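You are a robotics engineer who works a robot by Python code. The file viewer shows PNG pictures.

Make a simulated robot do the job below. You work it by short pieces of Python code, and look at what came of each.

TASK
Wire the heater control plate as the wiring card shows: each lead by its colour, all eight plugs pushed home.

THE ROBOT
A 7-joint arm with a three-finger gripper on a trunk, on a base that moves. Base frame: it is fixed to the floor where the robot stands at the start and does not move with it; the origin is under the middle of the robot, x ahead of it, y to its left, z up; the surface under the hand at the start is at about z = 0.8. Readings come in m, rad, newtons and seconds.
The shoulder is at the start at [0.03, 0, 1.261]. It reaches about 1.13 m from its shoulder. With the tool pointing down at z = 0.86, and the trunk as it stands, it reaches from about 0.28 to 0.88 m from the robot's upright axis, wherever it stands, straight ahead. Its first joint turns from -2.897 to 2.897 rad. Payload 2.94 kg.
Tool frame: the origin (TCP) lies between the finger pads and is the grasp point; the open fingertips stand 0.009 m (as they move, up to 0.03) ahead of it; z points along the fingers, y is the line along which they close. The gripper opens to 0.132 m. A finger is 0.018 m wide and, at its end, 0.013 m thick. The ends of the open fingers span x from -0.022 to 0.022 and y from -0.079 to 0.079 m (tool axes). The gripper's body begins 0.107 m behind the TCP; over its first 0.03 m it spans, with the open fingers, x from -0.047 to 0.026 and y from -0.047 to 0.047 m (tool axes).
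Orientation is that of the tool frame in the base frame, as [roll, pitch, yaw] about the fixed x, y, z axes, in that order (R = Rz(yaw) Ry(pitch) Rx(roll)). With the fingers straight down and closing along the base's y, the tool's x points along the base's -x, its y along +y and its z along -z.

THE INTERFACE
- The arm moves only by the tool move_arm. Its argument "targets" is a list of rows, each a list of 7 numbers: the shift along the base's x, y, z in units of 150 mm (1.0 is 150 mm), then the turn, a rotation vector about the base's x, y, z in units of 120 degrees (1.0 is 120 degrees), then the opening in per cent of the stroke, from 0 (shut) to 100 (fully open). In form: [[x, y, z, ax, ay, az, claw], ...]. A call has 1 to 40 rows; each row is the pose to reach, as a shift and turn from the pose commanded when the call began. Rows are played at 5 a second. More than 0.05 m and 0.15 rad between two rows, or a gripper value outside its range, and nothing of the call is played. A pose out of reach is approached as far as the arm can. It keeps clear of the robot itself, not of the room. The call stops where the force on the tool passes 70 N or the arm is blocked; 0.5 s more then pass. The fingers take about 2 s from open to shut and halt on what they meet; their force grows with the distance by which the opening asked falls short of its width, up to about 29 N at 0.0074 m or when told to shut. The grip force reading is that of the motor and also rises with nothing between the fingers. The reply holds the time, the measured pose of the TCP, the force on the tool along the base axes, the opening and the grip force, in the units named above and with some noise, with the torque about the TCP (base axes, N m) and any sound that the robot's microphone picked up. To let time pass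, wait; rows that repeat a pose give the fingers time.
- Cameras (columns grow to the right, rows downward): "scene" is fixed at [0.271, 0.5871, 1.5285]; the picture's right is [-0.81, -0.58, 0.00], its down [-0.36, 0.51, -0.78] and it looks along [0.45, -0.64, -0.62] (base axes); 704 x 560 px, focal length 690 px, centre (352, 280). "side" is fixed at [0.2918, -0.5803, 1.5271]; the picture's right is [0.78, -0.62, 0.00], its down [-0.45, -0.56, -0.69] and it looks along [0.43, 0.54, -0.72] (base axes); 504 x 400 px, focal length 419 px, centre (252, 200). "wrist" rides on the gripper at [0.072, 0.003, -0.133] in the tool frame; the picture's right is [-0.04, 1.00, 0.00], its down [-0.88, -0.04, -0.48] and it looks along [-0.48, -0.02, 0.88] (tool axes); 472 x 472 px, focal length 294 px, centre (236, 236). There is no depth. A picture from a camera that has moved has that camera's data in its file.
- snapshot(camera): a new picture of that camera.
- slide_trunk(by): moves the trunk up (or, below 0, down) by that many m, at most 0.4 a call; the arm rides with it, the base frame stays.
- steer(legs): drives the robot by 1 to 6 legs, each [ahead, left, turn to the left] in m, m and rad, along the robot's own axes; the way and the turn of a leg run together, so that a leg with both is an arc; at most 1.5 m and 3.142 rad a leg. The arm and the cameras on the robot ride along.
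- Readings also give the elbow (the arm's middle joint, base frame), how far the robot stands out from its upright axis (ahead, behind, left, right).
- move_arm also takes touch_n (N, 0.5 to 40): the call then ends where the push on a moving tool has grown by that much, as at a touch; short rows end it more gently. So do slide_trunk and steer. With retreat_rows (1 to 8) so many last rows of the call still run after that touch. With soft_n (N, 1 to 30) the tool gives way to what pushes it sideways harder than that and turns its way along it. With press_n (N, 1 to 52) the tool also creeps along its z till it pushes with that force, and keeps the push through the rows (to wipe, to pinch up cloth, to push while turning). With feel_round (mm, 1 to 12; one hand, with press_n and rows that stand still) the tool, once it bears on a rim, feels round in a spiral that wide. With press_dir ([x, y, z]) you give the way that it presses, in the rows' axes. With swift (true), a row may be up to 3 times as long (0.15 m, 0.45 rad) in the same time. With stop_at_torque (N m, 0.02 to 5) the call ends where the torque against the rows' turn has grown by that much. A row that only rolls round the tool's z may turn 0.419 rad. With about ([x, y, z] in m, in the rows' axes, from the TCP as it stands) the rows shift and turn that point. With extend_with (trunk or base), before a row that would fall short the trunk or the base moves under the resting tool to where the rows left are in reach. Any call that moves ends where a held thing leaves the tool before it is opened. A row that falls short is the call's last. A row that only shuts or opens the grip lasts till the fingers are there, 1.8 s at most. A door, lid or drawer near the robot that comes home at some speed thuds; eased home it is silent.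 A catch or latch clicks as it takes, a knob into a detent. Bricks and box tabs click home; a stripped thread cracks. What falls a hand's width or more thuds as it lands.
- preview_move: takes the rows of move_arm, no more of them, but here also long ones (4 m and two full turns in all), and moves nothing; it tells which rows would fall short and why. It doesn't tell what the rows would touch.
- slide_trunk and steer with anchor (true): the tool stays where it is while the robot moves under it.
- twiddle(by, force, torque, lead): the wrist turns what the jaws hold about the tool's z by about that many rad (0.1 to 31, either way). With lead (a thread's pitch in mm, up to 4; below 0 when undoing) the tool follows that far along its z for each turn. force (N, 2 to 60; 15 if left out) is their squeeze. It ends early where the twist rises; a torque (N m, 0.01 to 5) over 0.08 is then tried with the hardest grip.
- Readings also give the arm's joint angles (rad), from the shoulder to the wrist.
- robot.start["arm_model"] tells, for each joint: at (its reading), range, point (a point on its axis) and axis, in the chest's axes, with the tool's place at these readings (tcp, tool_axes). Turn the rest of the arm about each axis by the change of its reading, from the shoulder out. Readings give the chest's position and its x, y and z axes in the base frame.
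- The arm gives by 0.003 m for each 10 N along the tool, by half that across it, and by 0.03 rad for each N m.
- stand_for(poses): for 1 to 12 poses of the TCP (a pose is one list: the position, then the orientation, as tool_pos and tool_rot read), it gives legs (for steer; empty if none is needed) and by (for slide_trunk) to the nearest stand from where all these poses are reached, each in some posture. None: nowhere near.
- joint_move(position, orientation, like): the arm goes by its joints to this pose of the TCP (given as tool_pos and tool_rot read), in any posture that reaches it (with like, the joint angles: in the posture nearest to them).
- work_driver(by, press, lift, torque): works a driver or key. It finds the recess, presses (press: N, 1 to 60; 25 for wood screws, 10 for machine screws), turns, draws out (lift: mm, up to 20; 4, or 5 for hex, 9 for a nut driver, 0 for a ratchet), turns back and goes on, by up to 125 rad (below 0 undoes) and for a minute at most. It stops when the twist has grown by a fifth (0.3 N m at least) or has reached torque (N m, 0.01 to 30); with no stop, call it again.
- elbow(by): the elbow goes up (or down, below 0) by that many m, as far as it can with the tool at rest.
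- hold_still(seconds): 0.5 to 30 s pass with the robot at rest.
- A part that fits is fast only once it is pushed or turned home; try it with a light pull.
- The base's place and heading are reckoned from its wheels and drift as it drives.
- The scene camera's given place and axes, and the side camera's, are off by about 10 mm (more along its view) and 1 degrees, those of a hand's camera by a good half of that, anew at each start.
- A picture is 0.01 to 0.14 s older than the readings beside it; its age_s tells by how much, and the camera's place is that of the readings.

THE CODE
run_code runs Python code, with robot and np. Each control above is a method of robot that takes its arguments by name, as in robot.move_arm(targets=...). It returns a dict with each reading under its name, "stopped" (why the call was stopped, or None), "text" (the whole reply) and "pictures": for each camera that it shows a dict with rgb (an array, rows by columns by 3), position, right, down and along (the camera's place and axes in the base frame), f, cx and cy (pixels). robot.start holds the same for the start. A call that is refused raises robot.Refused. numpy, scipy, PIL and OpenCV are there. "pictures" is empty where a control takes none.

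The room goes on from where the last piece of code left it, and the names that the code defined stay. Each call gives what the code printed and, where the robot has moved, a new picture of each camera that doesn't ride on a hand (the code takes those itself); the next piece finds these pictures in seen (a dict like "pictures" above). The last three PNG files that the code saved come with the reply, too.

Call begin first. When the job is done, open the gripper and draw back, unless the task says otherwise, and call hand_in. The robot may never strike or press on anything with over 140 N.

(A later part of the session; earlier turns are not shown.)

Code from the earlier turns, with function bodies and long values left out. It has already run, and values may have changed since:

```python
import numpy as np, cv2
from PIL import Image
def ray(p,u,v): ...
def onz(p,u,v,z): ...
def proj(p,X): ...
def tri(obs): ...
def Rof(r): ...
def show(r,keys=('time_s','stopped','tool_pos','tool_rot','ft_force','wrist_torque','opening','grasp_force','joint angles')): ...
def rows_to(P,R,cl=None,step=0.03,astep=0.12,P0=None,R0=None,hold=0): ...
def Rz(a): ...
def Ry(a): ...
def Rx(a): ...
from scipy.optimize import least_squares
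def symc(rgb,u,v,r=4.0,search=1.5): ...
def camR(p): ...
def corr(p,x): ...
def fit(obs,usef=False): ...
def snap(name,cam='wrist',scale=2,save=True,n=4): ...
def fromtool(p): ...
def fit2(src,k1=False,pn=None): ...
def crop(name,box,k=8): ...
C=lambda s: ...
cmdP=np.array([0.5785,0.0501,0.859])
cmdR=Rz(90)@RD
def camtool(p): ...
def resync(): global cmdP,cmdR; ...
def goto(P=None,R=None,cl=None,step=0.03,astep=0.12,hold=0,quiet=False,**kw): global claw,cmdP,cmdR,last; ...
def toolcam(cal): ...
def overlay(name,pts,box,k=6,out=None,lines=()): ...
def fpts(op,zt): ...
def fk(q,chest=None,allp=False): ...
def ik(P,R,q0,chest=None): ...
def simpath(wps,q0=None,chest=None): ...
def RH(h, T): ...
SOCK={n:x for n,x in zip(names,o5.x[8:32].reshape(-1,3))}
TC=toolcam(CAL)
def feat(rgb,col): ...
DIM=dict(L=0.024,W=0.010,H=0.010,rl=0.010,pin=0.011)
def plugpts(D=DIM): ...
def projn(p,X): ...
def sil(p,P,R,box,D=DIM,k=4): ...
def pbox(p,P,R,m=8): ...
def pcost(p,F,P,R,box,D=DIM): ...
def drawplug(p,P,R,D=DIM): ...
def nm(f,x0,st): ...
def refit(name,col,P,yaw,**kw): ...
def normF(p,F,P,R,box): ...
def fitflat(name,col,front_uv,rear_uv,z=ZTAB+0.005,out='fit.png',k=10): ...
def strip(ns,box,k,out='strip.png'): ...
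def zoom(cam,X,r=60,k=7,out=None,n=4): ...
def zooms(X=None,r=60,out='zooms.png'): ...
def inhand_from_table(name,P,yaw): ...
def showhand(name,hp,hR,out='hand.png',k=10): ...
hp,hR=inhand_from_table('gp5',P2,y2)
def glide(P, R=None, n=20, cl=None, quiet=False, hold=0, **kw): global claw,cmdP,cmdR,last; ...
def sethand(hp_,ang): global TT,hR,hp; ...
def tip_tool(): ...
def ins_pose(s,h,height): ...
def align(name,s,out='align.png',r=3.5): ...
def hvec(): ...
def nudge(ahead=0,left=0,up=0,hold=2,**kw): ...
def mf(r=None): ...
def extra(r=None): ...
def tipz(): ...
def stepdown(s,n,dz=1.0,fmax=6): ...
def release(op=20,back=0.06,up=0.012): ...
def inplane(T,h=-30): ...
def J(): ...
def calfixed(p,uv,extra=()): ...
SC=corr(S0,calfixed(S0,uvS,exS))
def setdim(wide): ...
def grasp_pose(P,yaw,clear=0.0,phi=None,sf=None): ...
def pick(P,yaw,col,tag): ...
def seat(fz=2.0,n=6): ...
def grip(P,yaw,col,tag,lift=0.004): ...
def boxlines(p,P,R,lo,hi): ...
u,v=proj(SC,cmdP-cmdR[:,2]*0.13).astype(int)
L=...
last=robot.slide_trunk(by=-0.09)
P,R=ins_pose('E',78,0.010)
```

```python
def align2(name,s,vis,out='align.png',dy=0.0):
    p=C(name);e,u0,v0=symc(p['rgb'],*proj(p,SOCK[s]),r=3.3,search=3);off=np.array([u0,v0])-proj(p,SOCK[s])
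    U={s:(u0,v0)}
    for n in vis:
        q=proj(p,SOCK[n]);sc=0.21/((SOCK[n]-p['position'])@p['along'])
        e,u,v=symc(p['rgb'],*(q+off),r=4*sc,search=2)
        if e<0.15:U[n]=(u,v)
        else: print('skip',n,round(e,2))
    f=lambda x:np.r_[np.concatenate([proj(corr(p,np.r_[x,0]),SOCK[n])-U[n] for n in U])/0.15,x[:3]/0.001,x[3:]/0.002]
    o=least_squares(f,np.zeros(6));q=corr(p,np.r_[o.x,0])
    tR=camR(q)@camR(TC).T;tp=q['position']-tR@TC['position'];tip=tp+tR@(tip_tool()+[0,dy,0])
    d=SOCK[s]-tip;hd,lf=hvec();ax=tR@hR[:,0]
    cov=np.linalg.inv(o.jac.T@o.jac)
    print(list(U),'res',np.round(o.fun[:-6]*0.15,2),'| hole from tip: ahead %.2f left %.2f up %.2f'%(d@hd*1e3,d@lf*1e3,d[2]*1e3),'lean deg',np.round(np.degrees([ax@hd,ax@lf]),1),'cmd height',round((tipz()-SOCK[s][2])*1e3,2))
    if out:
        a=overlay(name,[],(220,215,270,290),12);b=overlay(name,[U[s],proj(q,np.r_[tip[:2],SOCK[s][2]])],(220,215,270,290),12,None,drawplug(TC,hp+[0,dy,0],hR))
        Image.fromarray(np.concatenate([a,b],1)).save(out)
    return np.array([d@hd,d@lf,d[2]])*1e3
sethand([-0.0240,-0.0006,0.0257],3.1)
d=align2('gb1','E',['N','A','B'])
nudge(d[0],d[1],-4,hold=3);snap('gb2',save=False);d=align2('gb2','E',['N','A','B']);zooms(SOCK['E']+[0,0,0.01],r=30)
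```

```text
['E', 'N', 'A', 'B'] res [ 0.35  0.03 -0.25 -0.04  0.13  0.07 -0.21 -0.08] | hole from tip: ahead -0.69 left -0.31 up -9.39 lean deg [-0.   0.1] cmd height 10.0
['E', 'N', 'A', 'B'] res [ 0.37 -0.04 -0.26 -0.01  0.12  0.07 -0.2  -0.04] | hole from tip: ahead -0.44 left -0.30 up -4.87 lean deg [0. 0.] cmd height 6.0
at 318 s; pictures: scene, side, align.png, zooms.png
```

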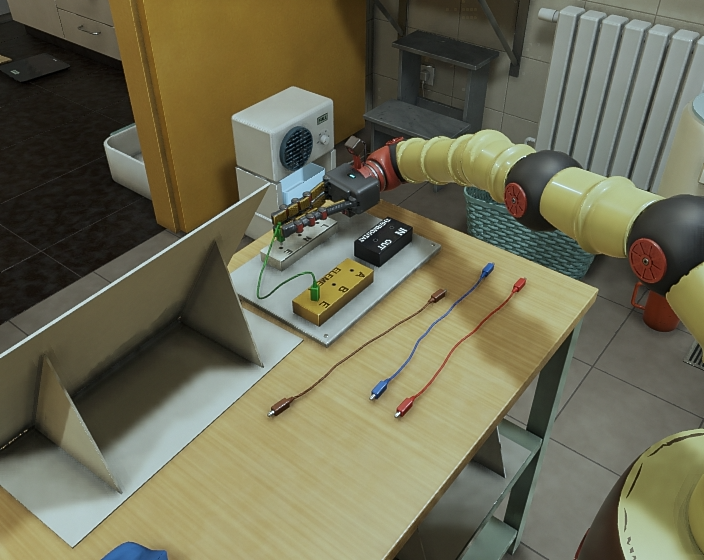

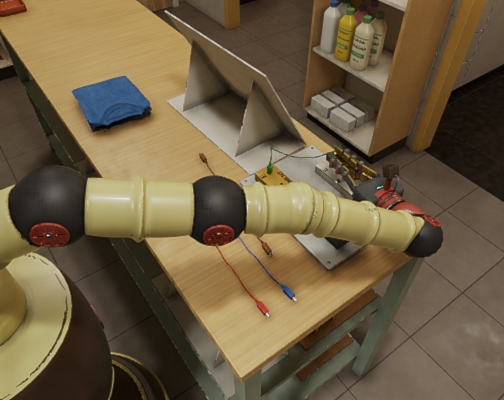

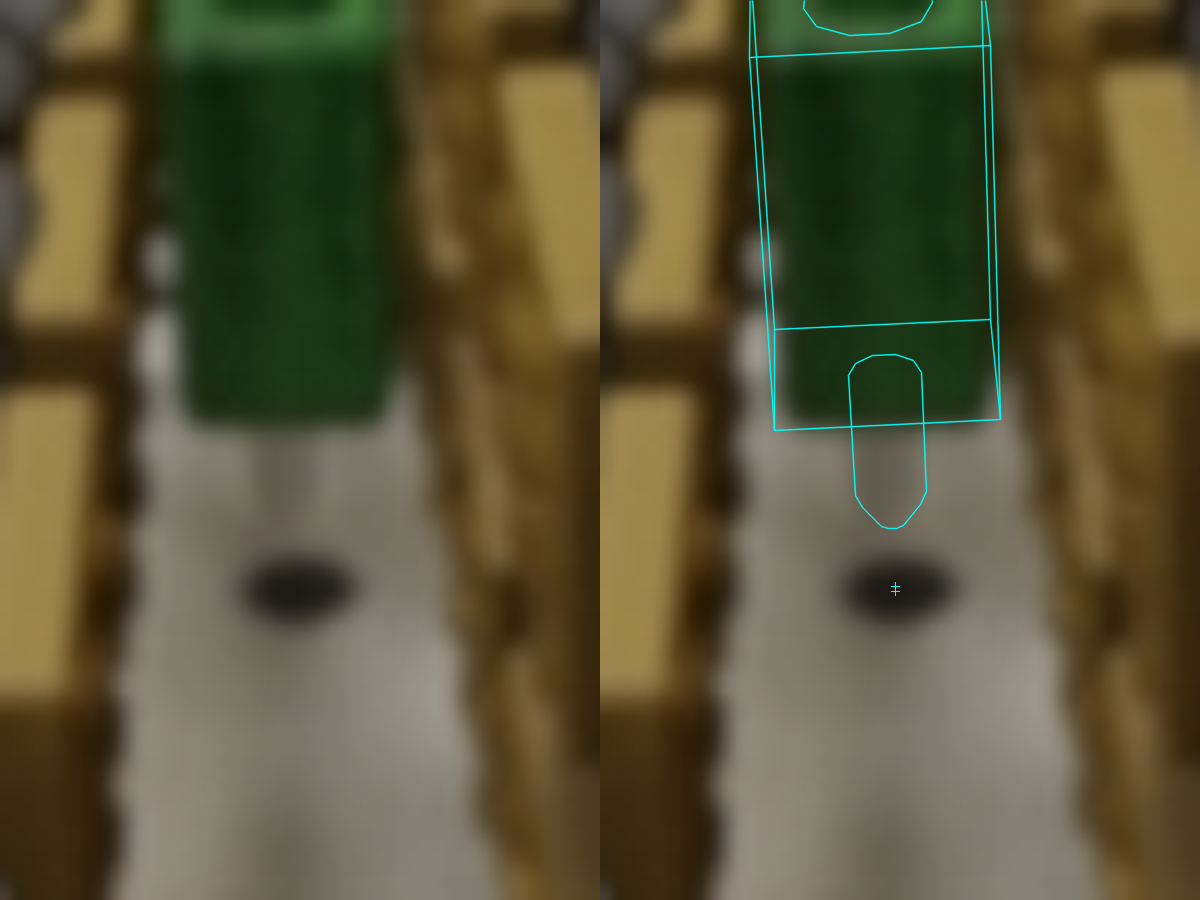

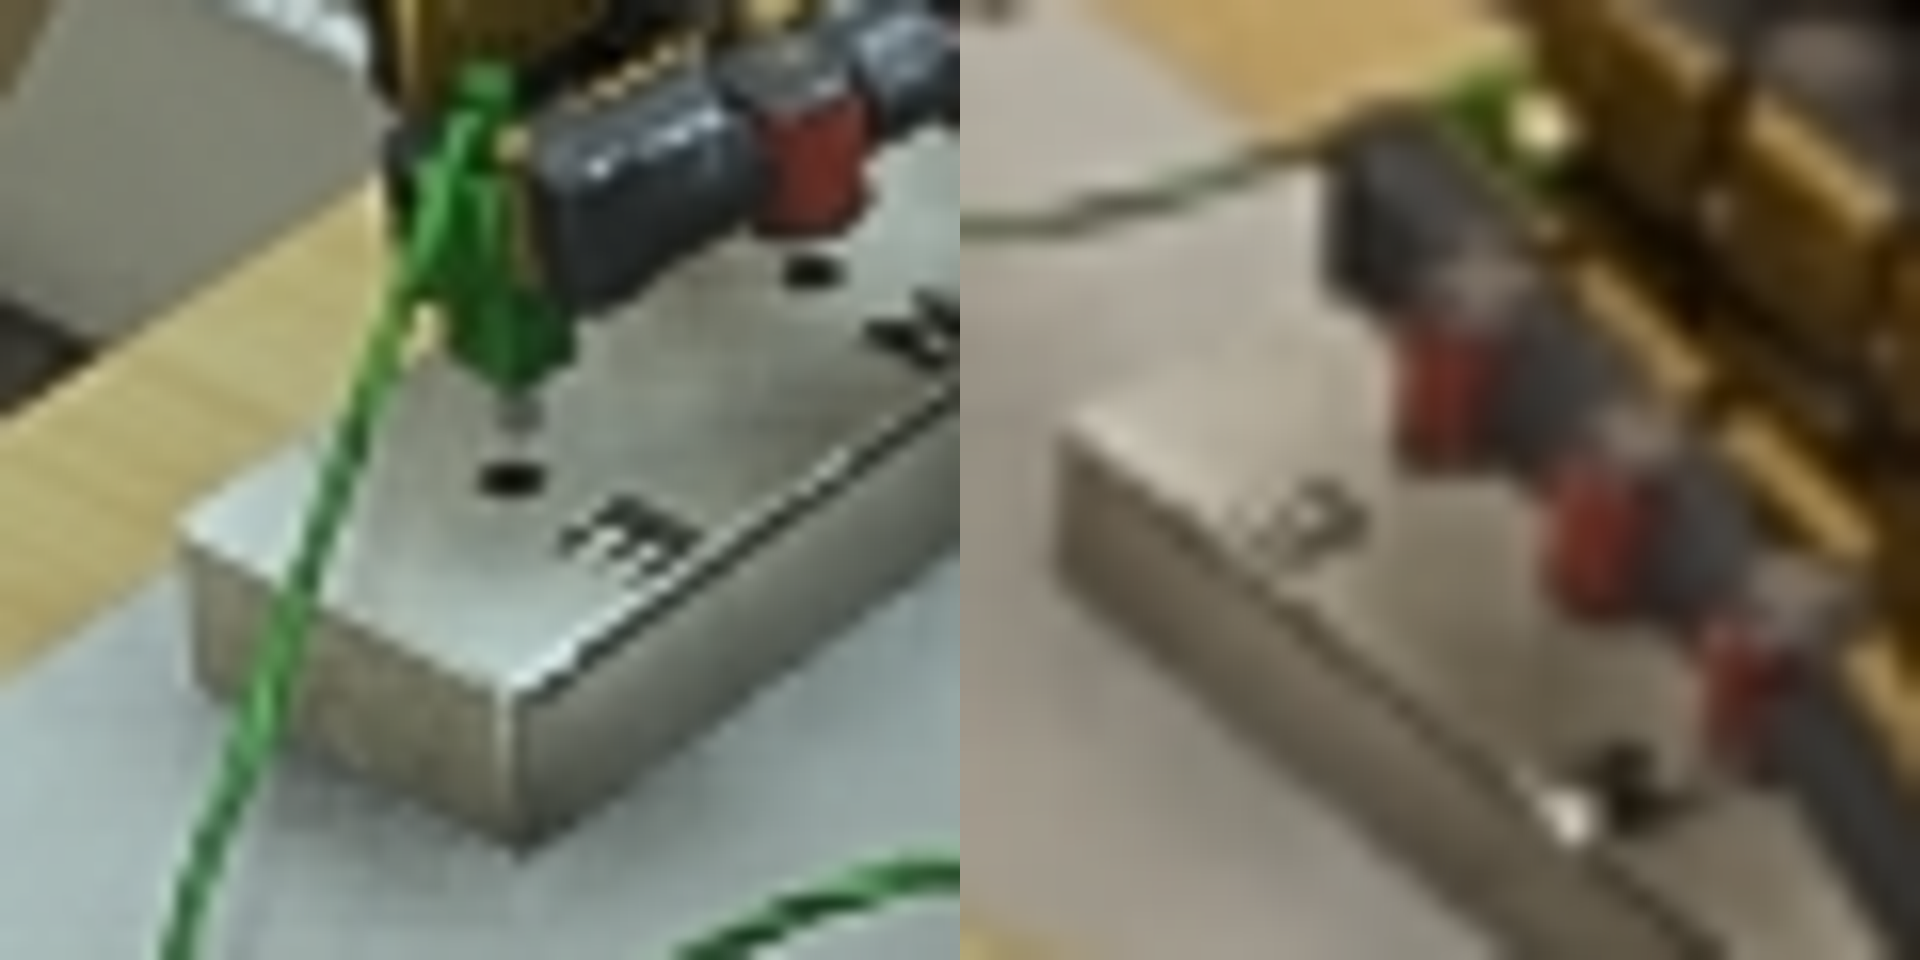

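```python
def depth_meas(s): return (SOCK[s][2]-(np.array(last['tool_pos'])+Rof(last)@tip_tool())[2])*1000
def push(s,n=22,fmax=17,fast_to=-1,follow=True):
    hd,lf=hvec();snapped=False;after=0
    d0=(SOCK[s][2]-tipz())*1000
    if d0<fast_to-1: nudge(up=d0-fast_to,hold=2)
    da=dl=0
    for i in range(n):
        nudge(da,dl,-1.0,hold=4);f=mf();ex=extra();dc=(SOCK[s][2]-tipz())*1000
        print('cmd %.1f meas %.1f'%(dc,depth_meas(s)),'F',np.round([f@hd,f@lf,f[2]],1),last['opening'],ex)
        if any('snap' in e or 'click' in e for e in ex): snapped=True
        if follow and dc>1.5:
            da=float(np.clip((f@hd)*0.12,-.25,.25)) if abs(f@hd)>1.2 else 0;dl=float(np.clip((f@lf)*0.12,-.25,.25)) if abs(f@lf)>1.2 else 0
        if last['stopped']: break
        if dc<4.5 and f[2]>5.5: print('RIM?');break
        if snapped and f[2]>13.5: break
        if f[2]>fmax: break
    return snapped
nudge(0.5,-0.4,0)
ok=push('E');print(ok)
snap('gb3',save=False);overlay('gb3',[],(220,200,270,290),12,'align.png',drawplug(TC,hp,hR));zooms(SOCK['E']+[0,0,0.01],r=30)
```

```text
cmd 0.0 meas 2.2 F [ 1.3 -0.4 -0.2] 0.0131 []
cmd 1.0 meas 3.7 F [ 1.6 -0.7  1.2] 0.0131 []
cmd 2.0 meas 2.9 F [ 0.9 -0.7  2.4] 0.0131 []
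cmd 3.0 meas 3.3 F [ 1.2 -0.9  3. ] 0.0131 []
cmd 4.0 meas 4.5 F [-0.   1.1  3.3] 0.0131 []
cmd 5.0 meas 5.4 F [-0.6  2.1  4. ] 0.0131 []
cmd 6.0 meas 5.7 F [-0.8  2.2  4.6] 0.0131 []
cmd 7.0 meas 5.7 F [-0.4 -1.5  6.2] 0.0131 []
cmd 8.0 meas 5.8 F [ 0.8 -0.3  6.6] 0.0131 []
cmd 9.0 meas 6.9 F [-0.1  2.5  8.4] 0.0131 []
cmd 10.0 meas 7.6 F [ 0.2 -0.7  9.7] 0.0131 []
cmd 11.0 meas 8.0 F [-0.4  2.  10.6] 0.0131 []
cmd 12.0 meas 10.9 F [ 0.1 -0.9  7.4] 0.0131 ['heard: snap']
cmd 13.0 meas 11.0 F [1.1 0.1 7.9] 0.0131 []
cmd 14.0 meas 11.3 F [1.4 0.4 9.2] 0.0131 []
cmd 15.0 meas 11.3 F [ 1.6  1.2 11.3] 0.0131 []
cmd 16.0 meas 11.3 F [-1.   1.6 13.6] 0.0131 []
True
at 339 s; pictures: scene, side, align.png, zooms.png
```

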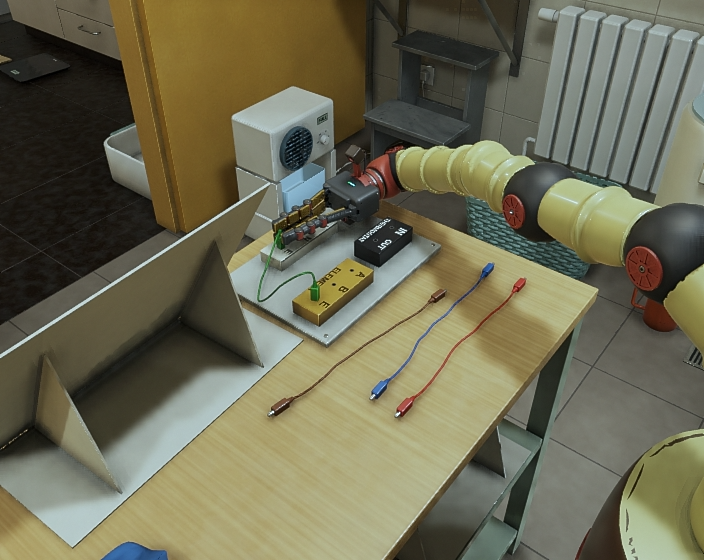

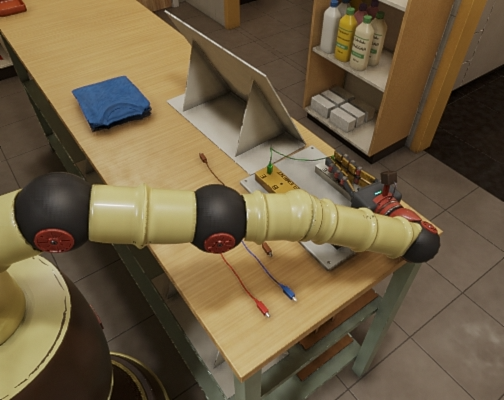

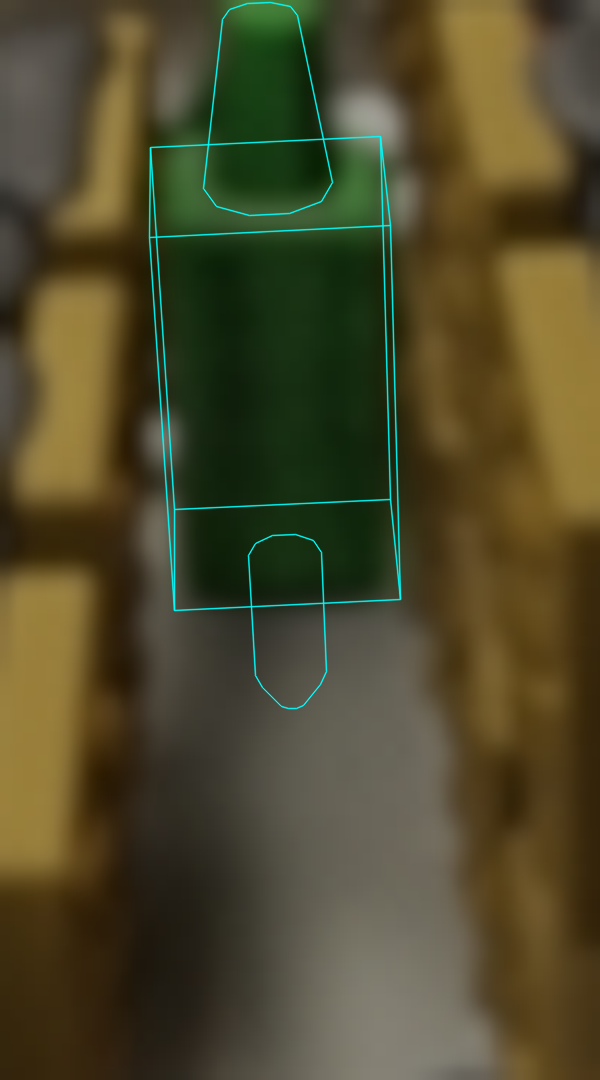

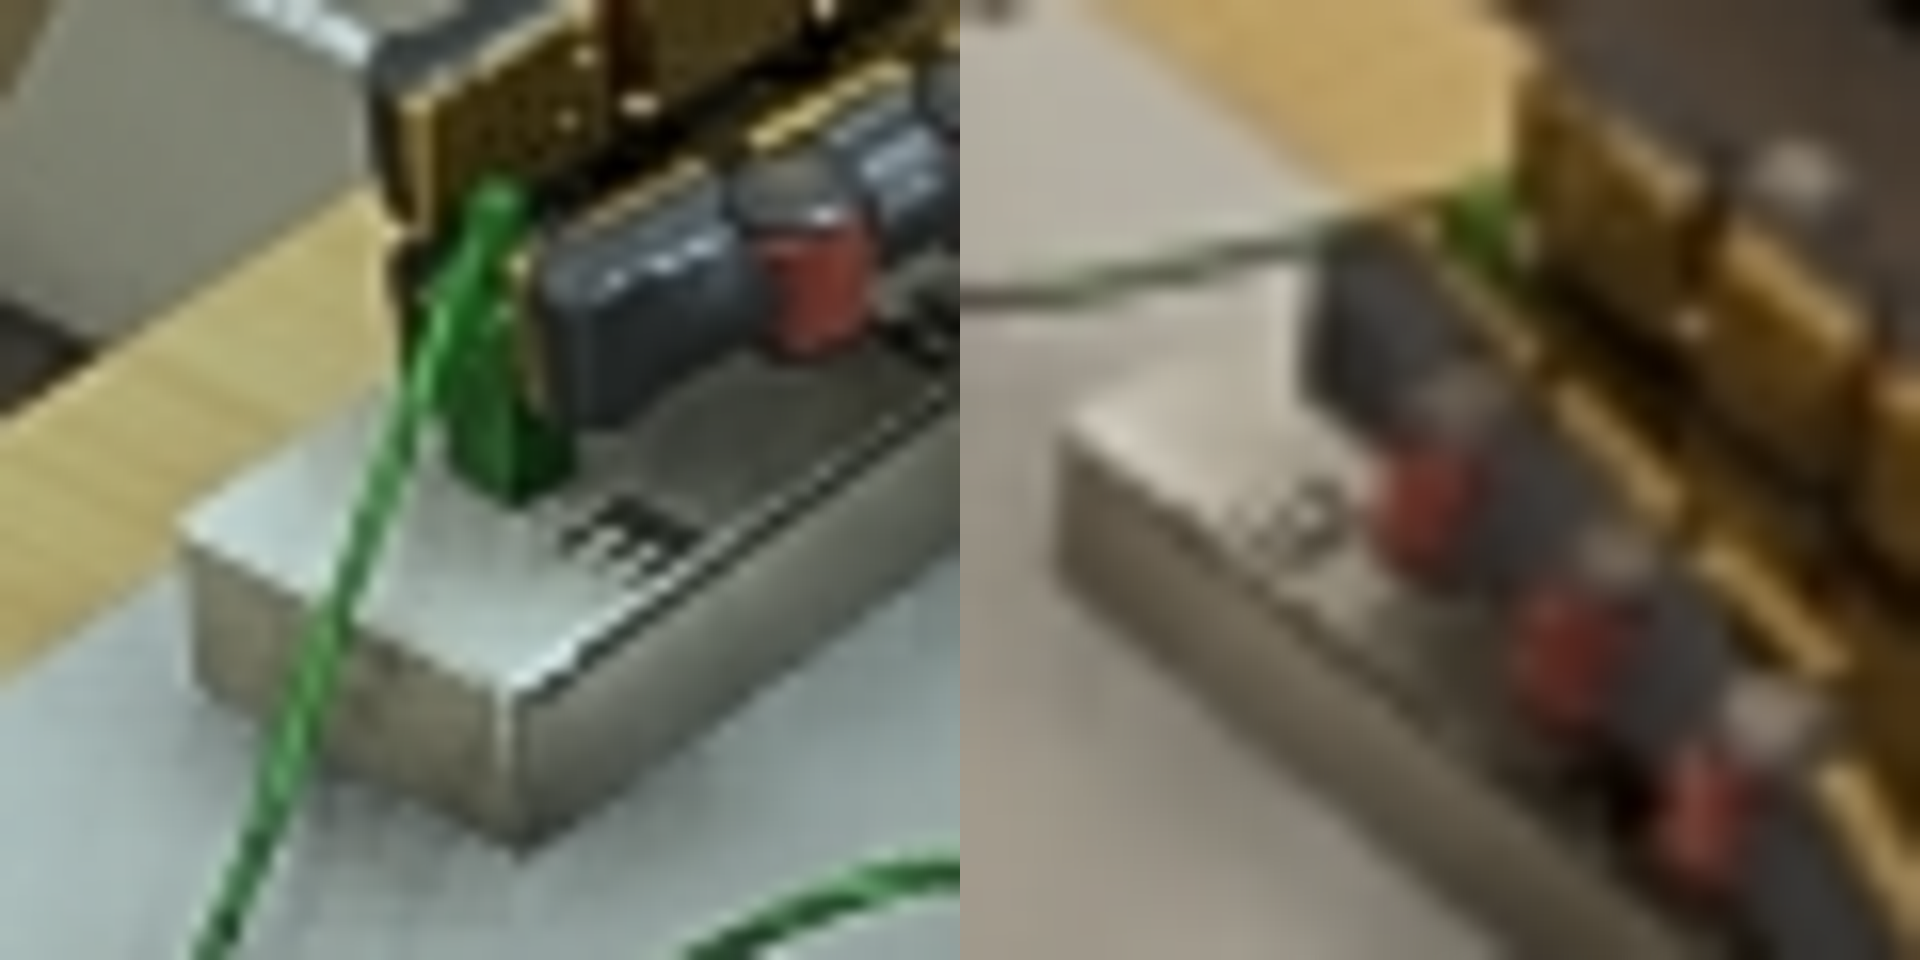

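```python
def pulltest(s):
    hd,lf=hvec();nudge(up=3,hold=3)
    for i in range(10):
        nudge(up=0.8,hold=4);f=mf()
        if f[2]<1.5: print('cmd %.1f meas %.1f'%((SOCK[s][2]-tipz())*1000,depth_meas(s)),'F',np.round([f@hd,f@lf,f[2]],1),extra())
        if f[2]<-2.0: break
    nudge(up=-min(1.6,-f[2]/2.4),hold=4);print('unloaded',mf())
pulltest('E')
release(op=20,back=0.05,up=0.035)
snap('gr2');zooms(SOCK['E']+[0,0,0.02],r=60)
```

```text
cmd 9.0 meas 11.3 F [-0.3 -3.6  1.3] []
cmd 8.2 meas 11.3 F [-0.3 -3.6 -1. ] []
cmd 7.4 meas 11.3 F [-0.1 -4.1 -3.6] []
unloaded [ 4.   -1.01  0.24]
opened 0.0267 [ 0.74 -0.09  0.05] []
time_s=353.3 | stopped=None | tool_pos=[0.8992, -0.178, 0.9009] | tool_rot=[-3.081, -1.508, 1.301] | ft_force=[-0.5, 0.3, 0.5] | wrist_torque=[-0.01, -0.02, -0.04] | opening=0.0267 | grasp_force=0.0 | joint angles=[0.557, 1.279, 0.302, 0.375, -1.768, -1.864, -2.002]
  >> ['mean force: [-0.13, -0.2, 0.59]', "joints allow a turn about the tool's z of: [5.061, -1.047]"]
at 353 s; pictures: scene, side, gr2.png, zooms.png
```

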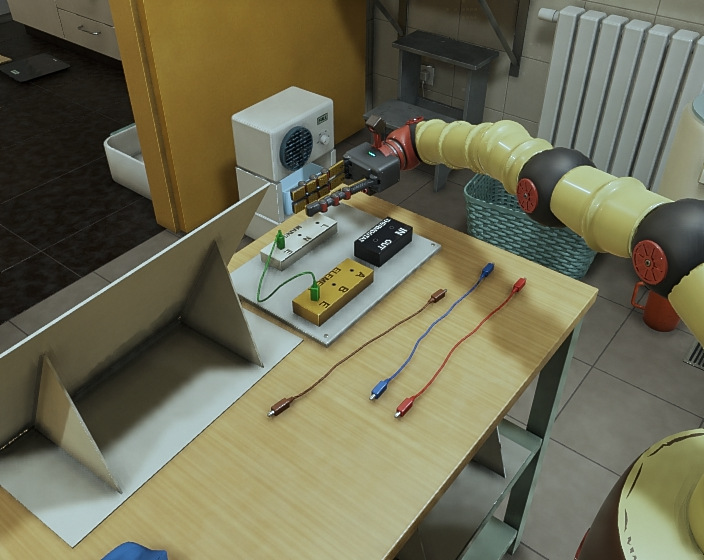

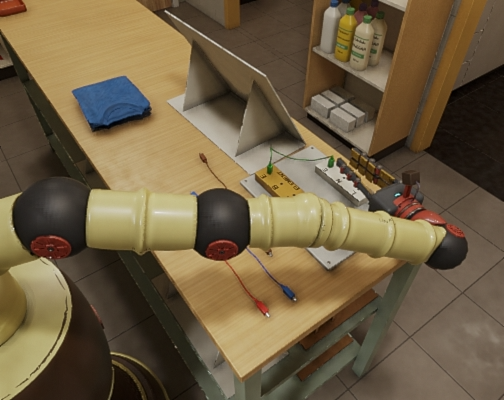

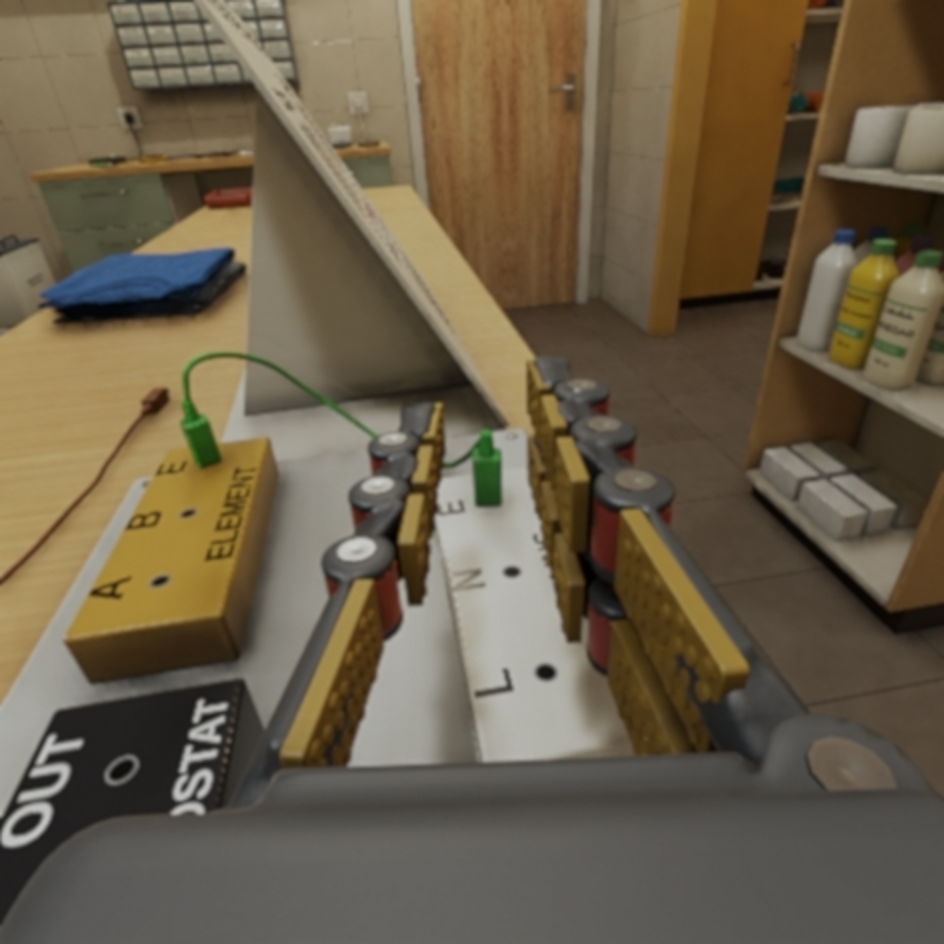

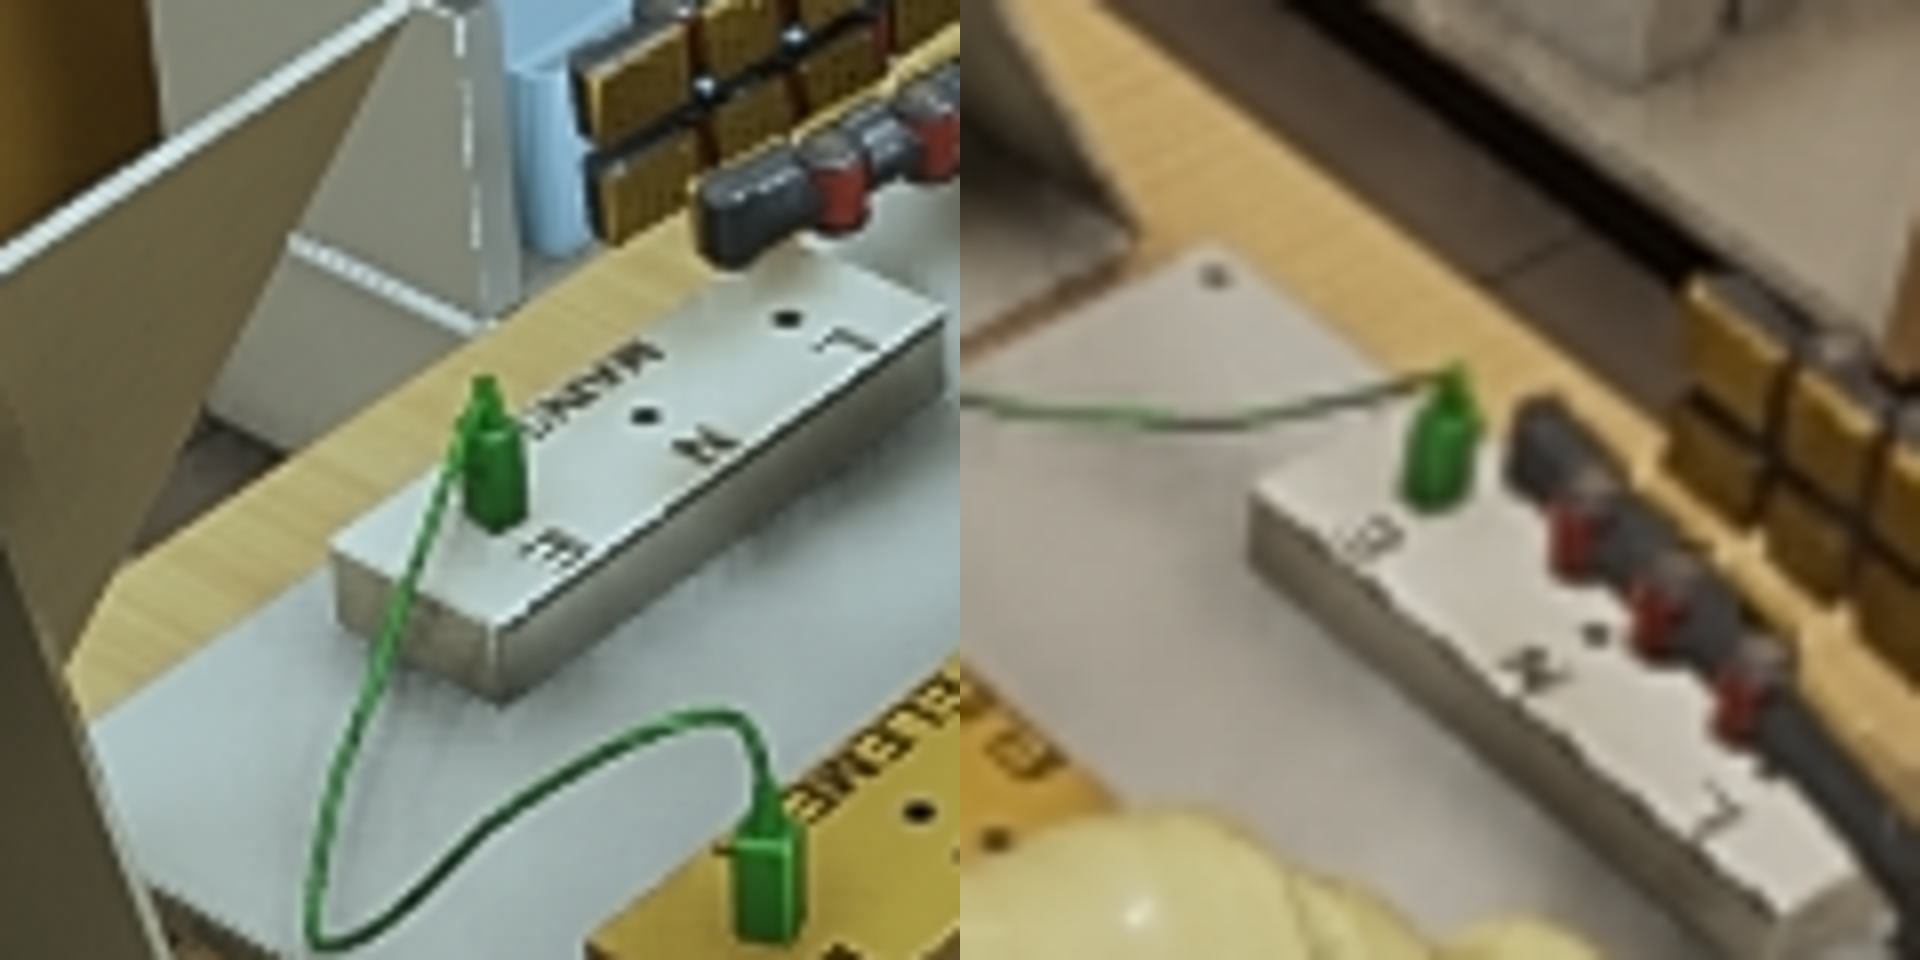

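```python
last=robot.slide_trunk(by=0.085);resync();print(cmdP)
def unflip():
    goto([0.85,-0.17,1.0],RH(62,84),quiet=True);J()
    goto([0.72,-0.10,1.0],Rz(40)@inplane(84),quiet=True);J()
    goto([0.66,-0.06,1.0],inplane(84),quiet=True);J()
    goto([0.66,-0.06,1.0],inplane(0),quiet=True);J()
unflip()
goto([0.62,-0.15,0.98],RH(-130,0),quiet=True);J()
goto([0.61,-0.24,0.95],RH(-230,0),cl=30,quiet=True);J()
goto([0.605,-0.265,0.88],RH(90,-3),hold=3);snap('bp1')
```

```text
[ 0.8994 -0.1795  0.9851]
[0.604, 0.712, 0.7, 0.869, -1.719, -1.588, -2.302] None
[0.599, 0.079, 1.038, 1.614, -1.248, -1.328, -2.349] None
[0.113, -0.291, 1.21, 2.016, 0.007, -1.264, -2.744] None
[0.115, 0.108, 0.508, 1.66, -0.003, 0.862, -2.73] None
[0.304, 0.082, 0.541, 1.712, 0.003, 0.803, -1.18] None
[0.469, 0.166, 0.553, 1.649, 0.005, 0.771, 0.394] None
time_s=373.6 | stopped=None | tool_pos=[0.6057, -0.2639, 0.8795] | tool_rot=[-3.139, 0.047, 1.576] | ft_force=[-0.2, 0.1, -1.1] | wrist_torque=[0.01, 0.04, -0.03] | opening=0.0401 | grasp_force=0.0 | joint angles=[0.49, 0.25, 0.621, 1.625, -0.073, 0.623, 1.138]
  >> ['mean force: [0.24, -0.62, 0.01]', "joints allow a turn about the tool's z of: [1.745, -4.014]"]
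at 374 s; pictures: scene, side, bp1.png
```

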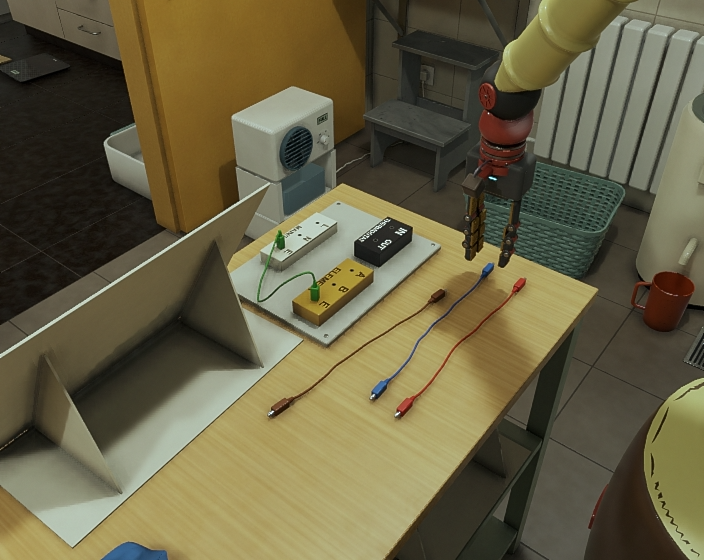

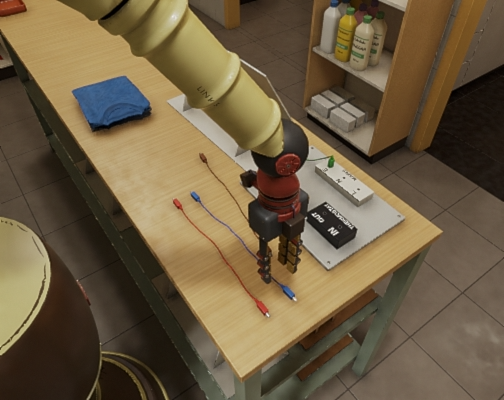

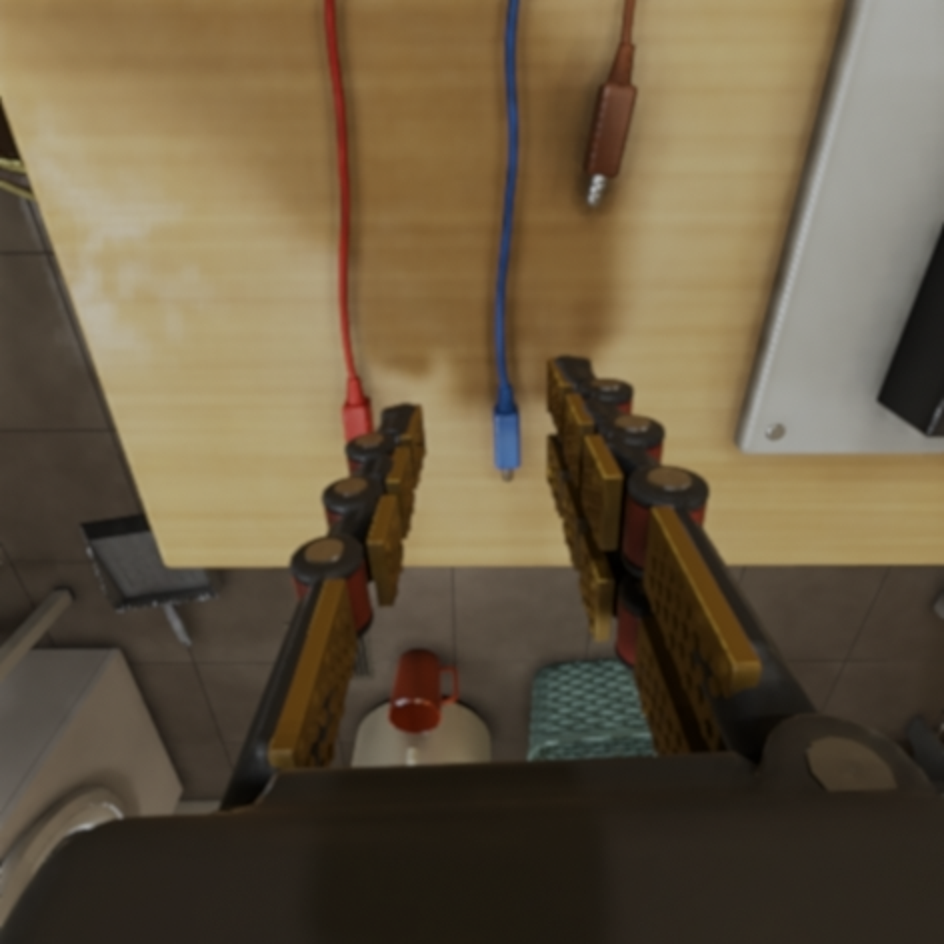

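```python
z=setdim(False);PHI=4.5;SF=0.0235
bP,by=fitflat('bp1','blue',(254,235),(253,205),z=z,out=None)
Pg,Rg=grasp_pose(bP,by,0.022)
goto(Pg,Rg,cl=21,hold=4,quiet=True);snap('bp2',save=False);bP,by=refit('bp2','blue',bP,by,out='fit2.png')
pick(bP,by,'blue','bp');crop('bpa',(200,165,290,285),8).save('pick.png')
```

```text
bp1 blue front [ 0.6147 -0.3041  0.8069] yaw -88.8 cost 0.063
bp2 blue front [ 0.615  -0.303   0.8069] yaw -89.8 cost 0.06
RESYNC off 0.0045
time_s=378.3 | stopped=stopped in row 11: the force on the tool changed by as much as was asked; the commanded pose now lies on the row's line, as far along as the tool got | tool_pos=[0.6152, -0.2762, 0.8302] | tool_rot=[-3.139, 0.072, 1.584] | ft_force=[-0.4, 0.3, 1.2] | wrist_torque=[0.05, 0.0, 0.03] | opening=0.0187 | grasp_force=0.2 | joint angles=[0.492, 0.344, 0.653, 1.566, -0.124, 0.543, 1.175]
  >> ["joints allow a turn about the tool's z of: [1.745, -4.189]", "stopped in row 11: the force on the tool changed by as much as was asked; the commanded pose now lies on the row's line, as far along as the tool got"]
touch at [ 0.6152 -0.2758  0.8298] expected 0.8298407102504203
at 378 s; pictures: scene, side, fit2.png, pick.png
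```

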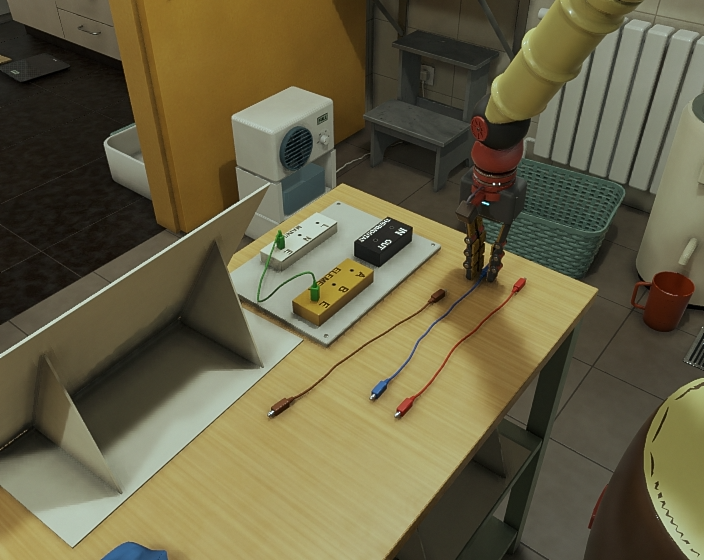

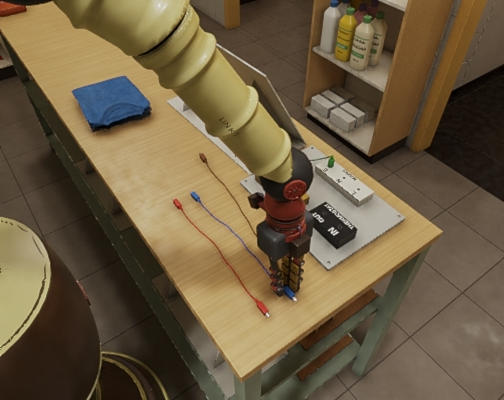

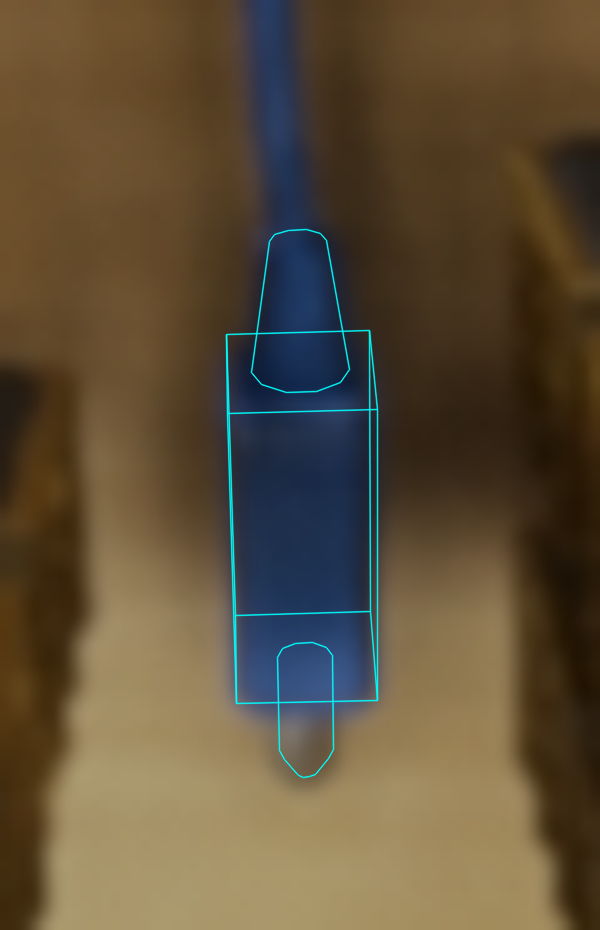

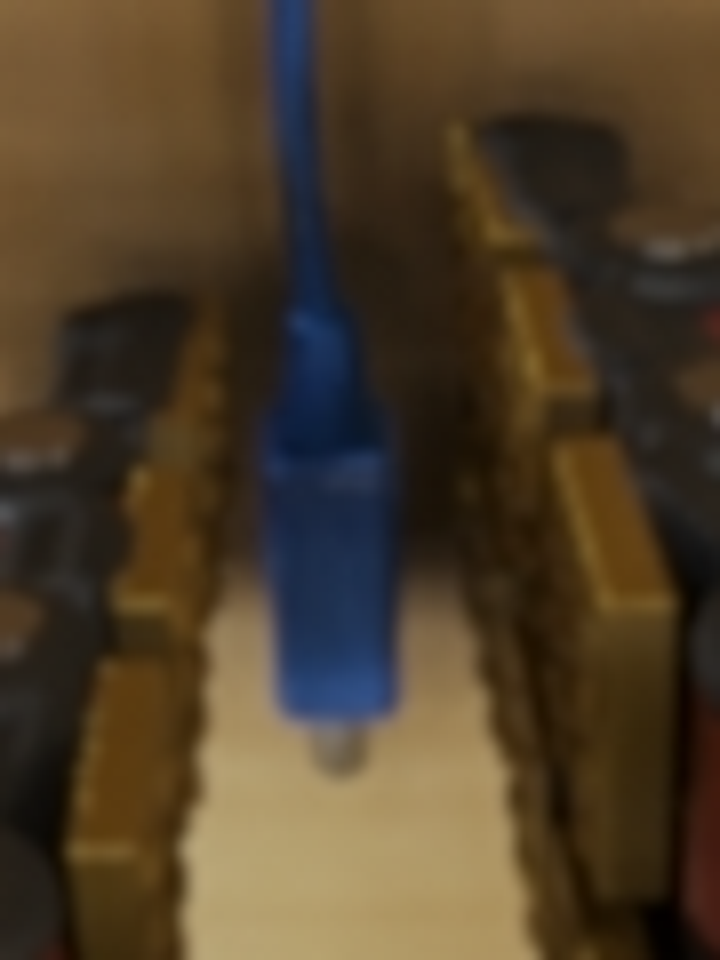

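```python
goto(cmdP+Rz(by)@[0.0015,0,0]+[0,0,0.001],quiet=True,hold=2)
goto(cl=(DIM['W']+0.004)/0.132*100,hold=4,quiet=True);print(last['opening'],mf())
seat(1.2,8)
grip(bP,by,'blue','bp',0.010)
```

```text
0.0147 [0.02 0.08 0.24]
seated [ 0.6152 -0.2773  0.8288] [0.6149, -0.2778, 0.8297] [-0.62 -0.3   1.73] 0.0147
0.011 14.1 [ 0.23 -0.05  1.97]
0.011 26.5 [-0.72  0.54  2.1 ]
bpb blue front [ 0.6148 -0.3026  0.8069] yaw -89.1 cost 0.073
in hand [-0.0232  0.      0.0238] 4.335873631833307 0.010237347034063635
0.011 26.9 []
at 392 s; pictures: scene, side, hand.png
```

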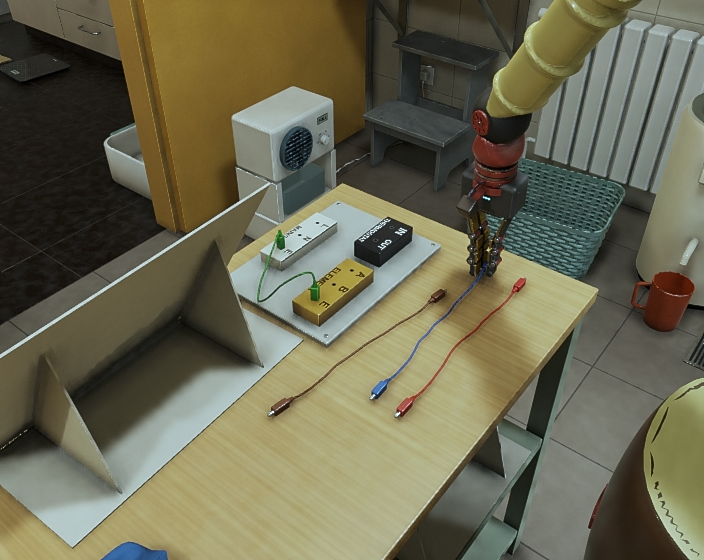

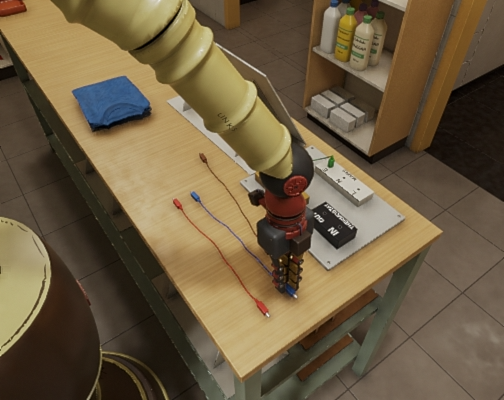

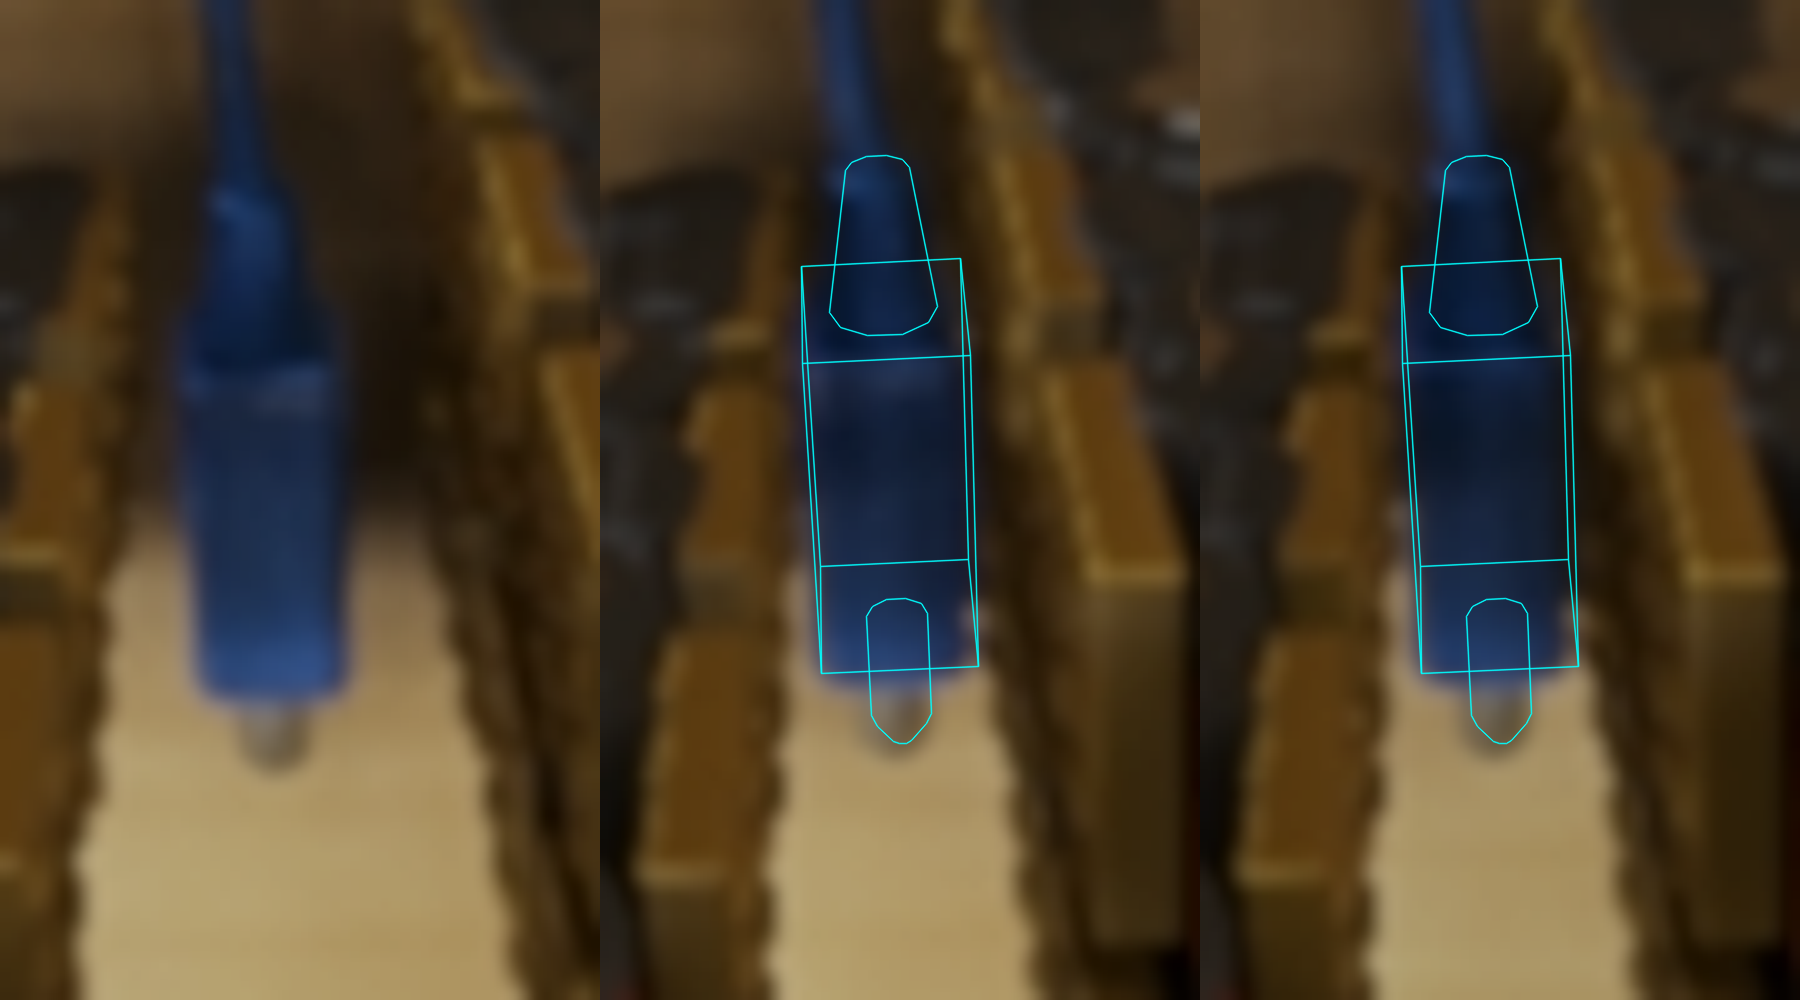

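```python
sethand([-0.0242,-0.0004,0.0243],4.4)
glide([0.615,-0.22,0.93],RH(85,0),12,quiet=True)
glide([0.64,-0.13,1.02],RH(55,15),14,quiet=True);J()
glide([0.71,-0.105,0.95],RH(22,TT),26,quiet=True);J()
P,R=ins_pose('B',22,0.010)
glide(P+[0,0,0.025],R,12,quiet=True)
glide(P,R,8,hold=3)
snap('bb1');d=align2('bb1','B',['A','OUT','L','N']);zooms(r=50)
```

```text
[0.382, 0.035, 0.522, 1.719, 0.346, 0.833, 1.573] None
[0.557, 0.052, 1.29, 1.534, 2.173, 1.335, 0.222] None
time_s=407.9 | stopped=None | tool_pos=[0.7598, -0.0876, 0.8865] | tool_rot=[-3.102, -1.486, 0.341] | ft_force=[-0.2, -0.3, -0.1] | wrist_torque=[0.02, 0.04, 0.01] | opening=0.0113 | grasp_force=26.7 | joint angles=[0.459, 0.272, 1.293, 1.335, 2.276, 1.332, 0.183]
  >> ['mean force: [-0.04, -0.05, 0.28]', "joints allow a turn about the tool's z of: [2.967, -3.316]"]
skip A 0.61
['B', 'OUT', 'L', 'N'] res [-0.05  0.09 -0.01 -0.07 -0.03  0.02  0.1  -0.03] | hole from tip: ahead 0.09 left 0.25 up -10.97 lean deg [-0.3  0.2] cmd height 10.0
at 408 s; pictures: scene, side, bb1.png, align.png, zooms.png
```

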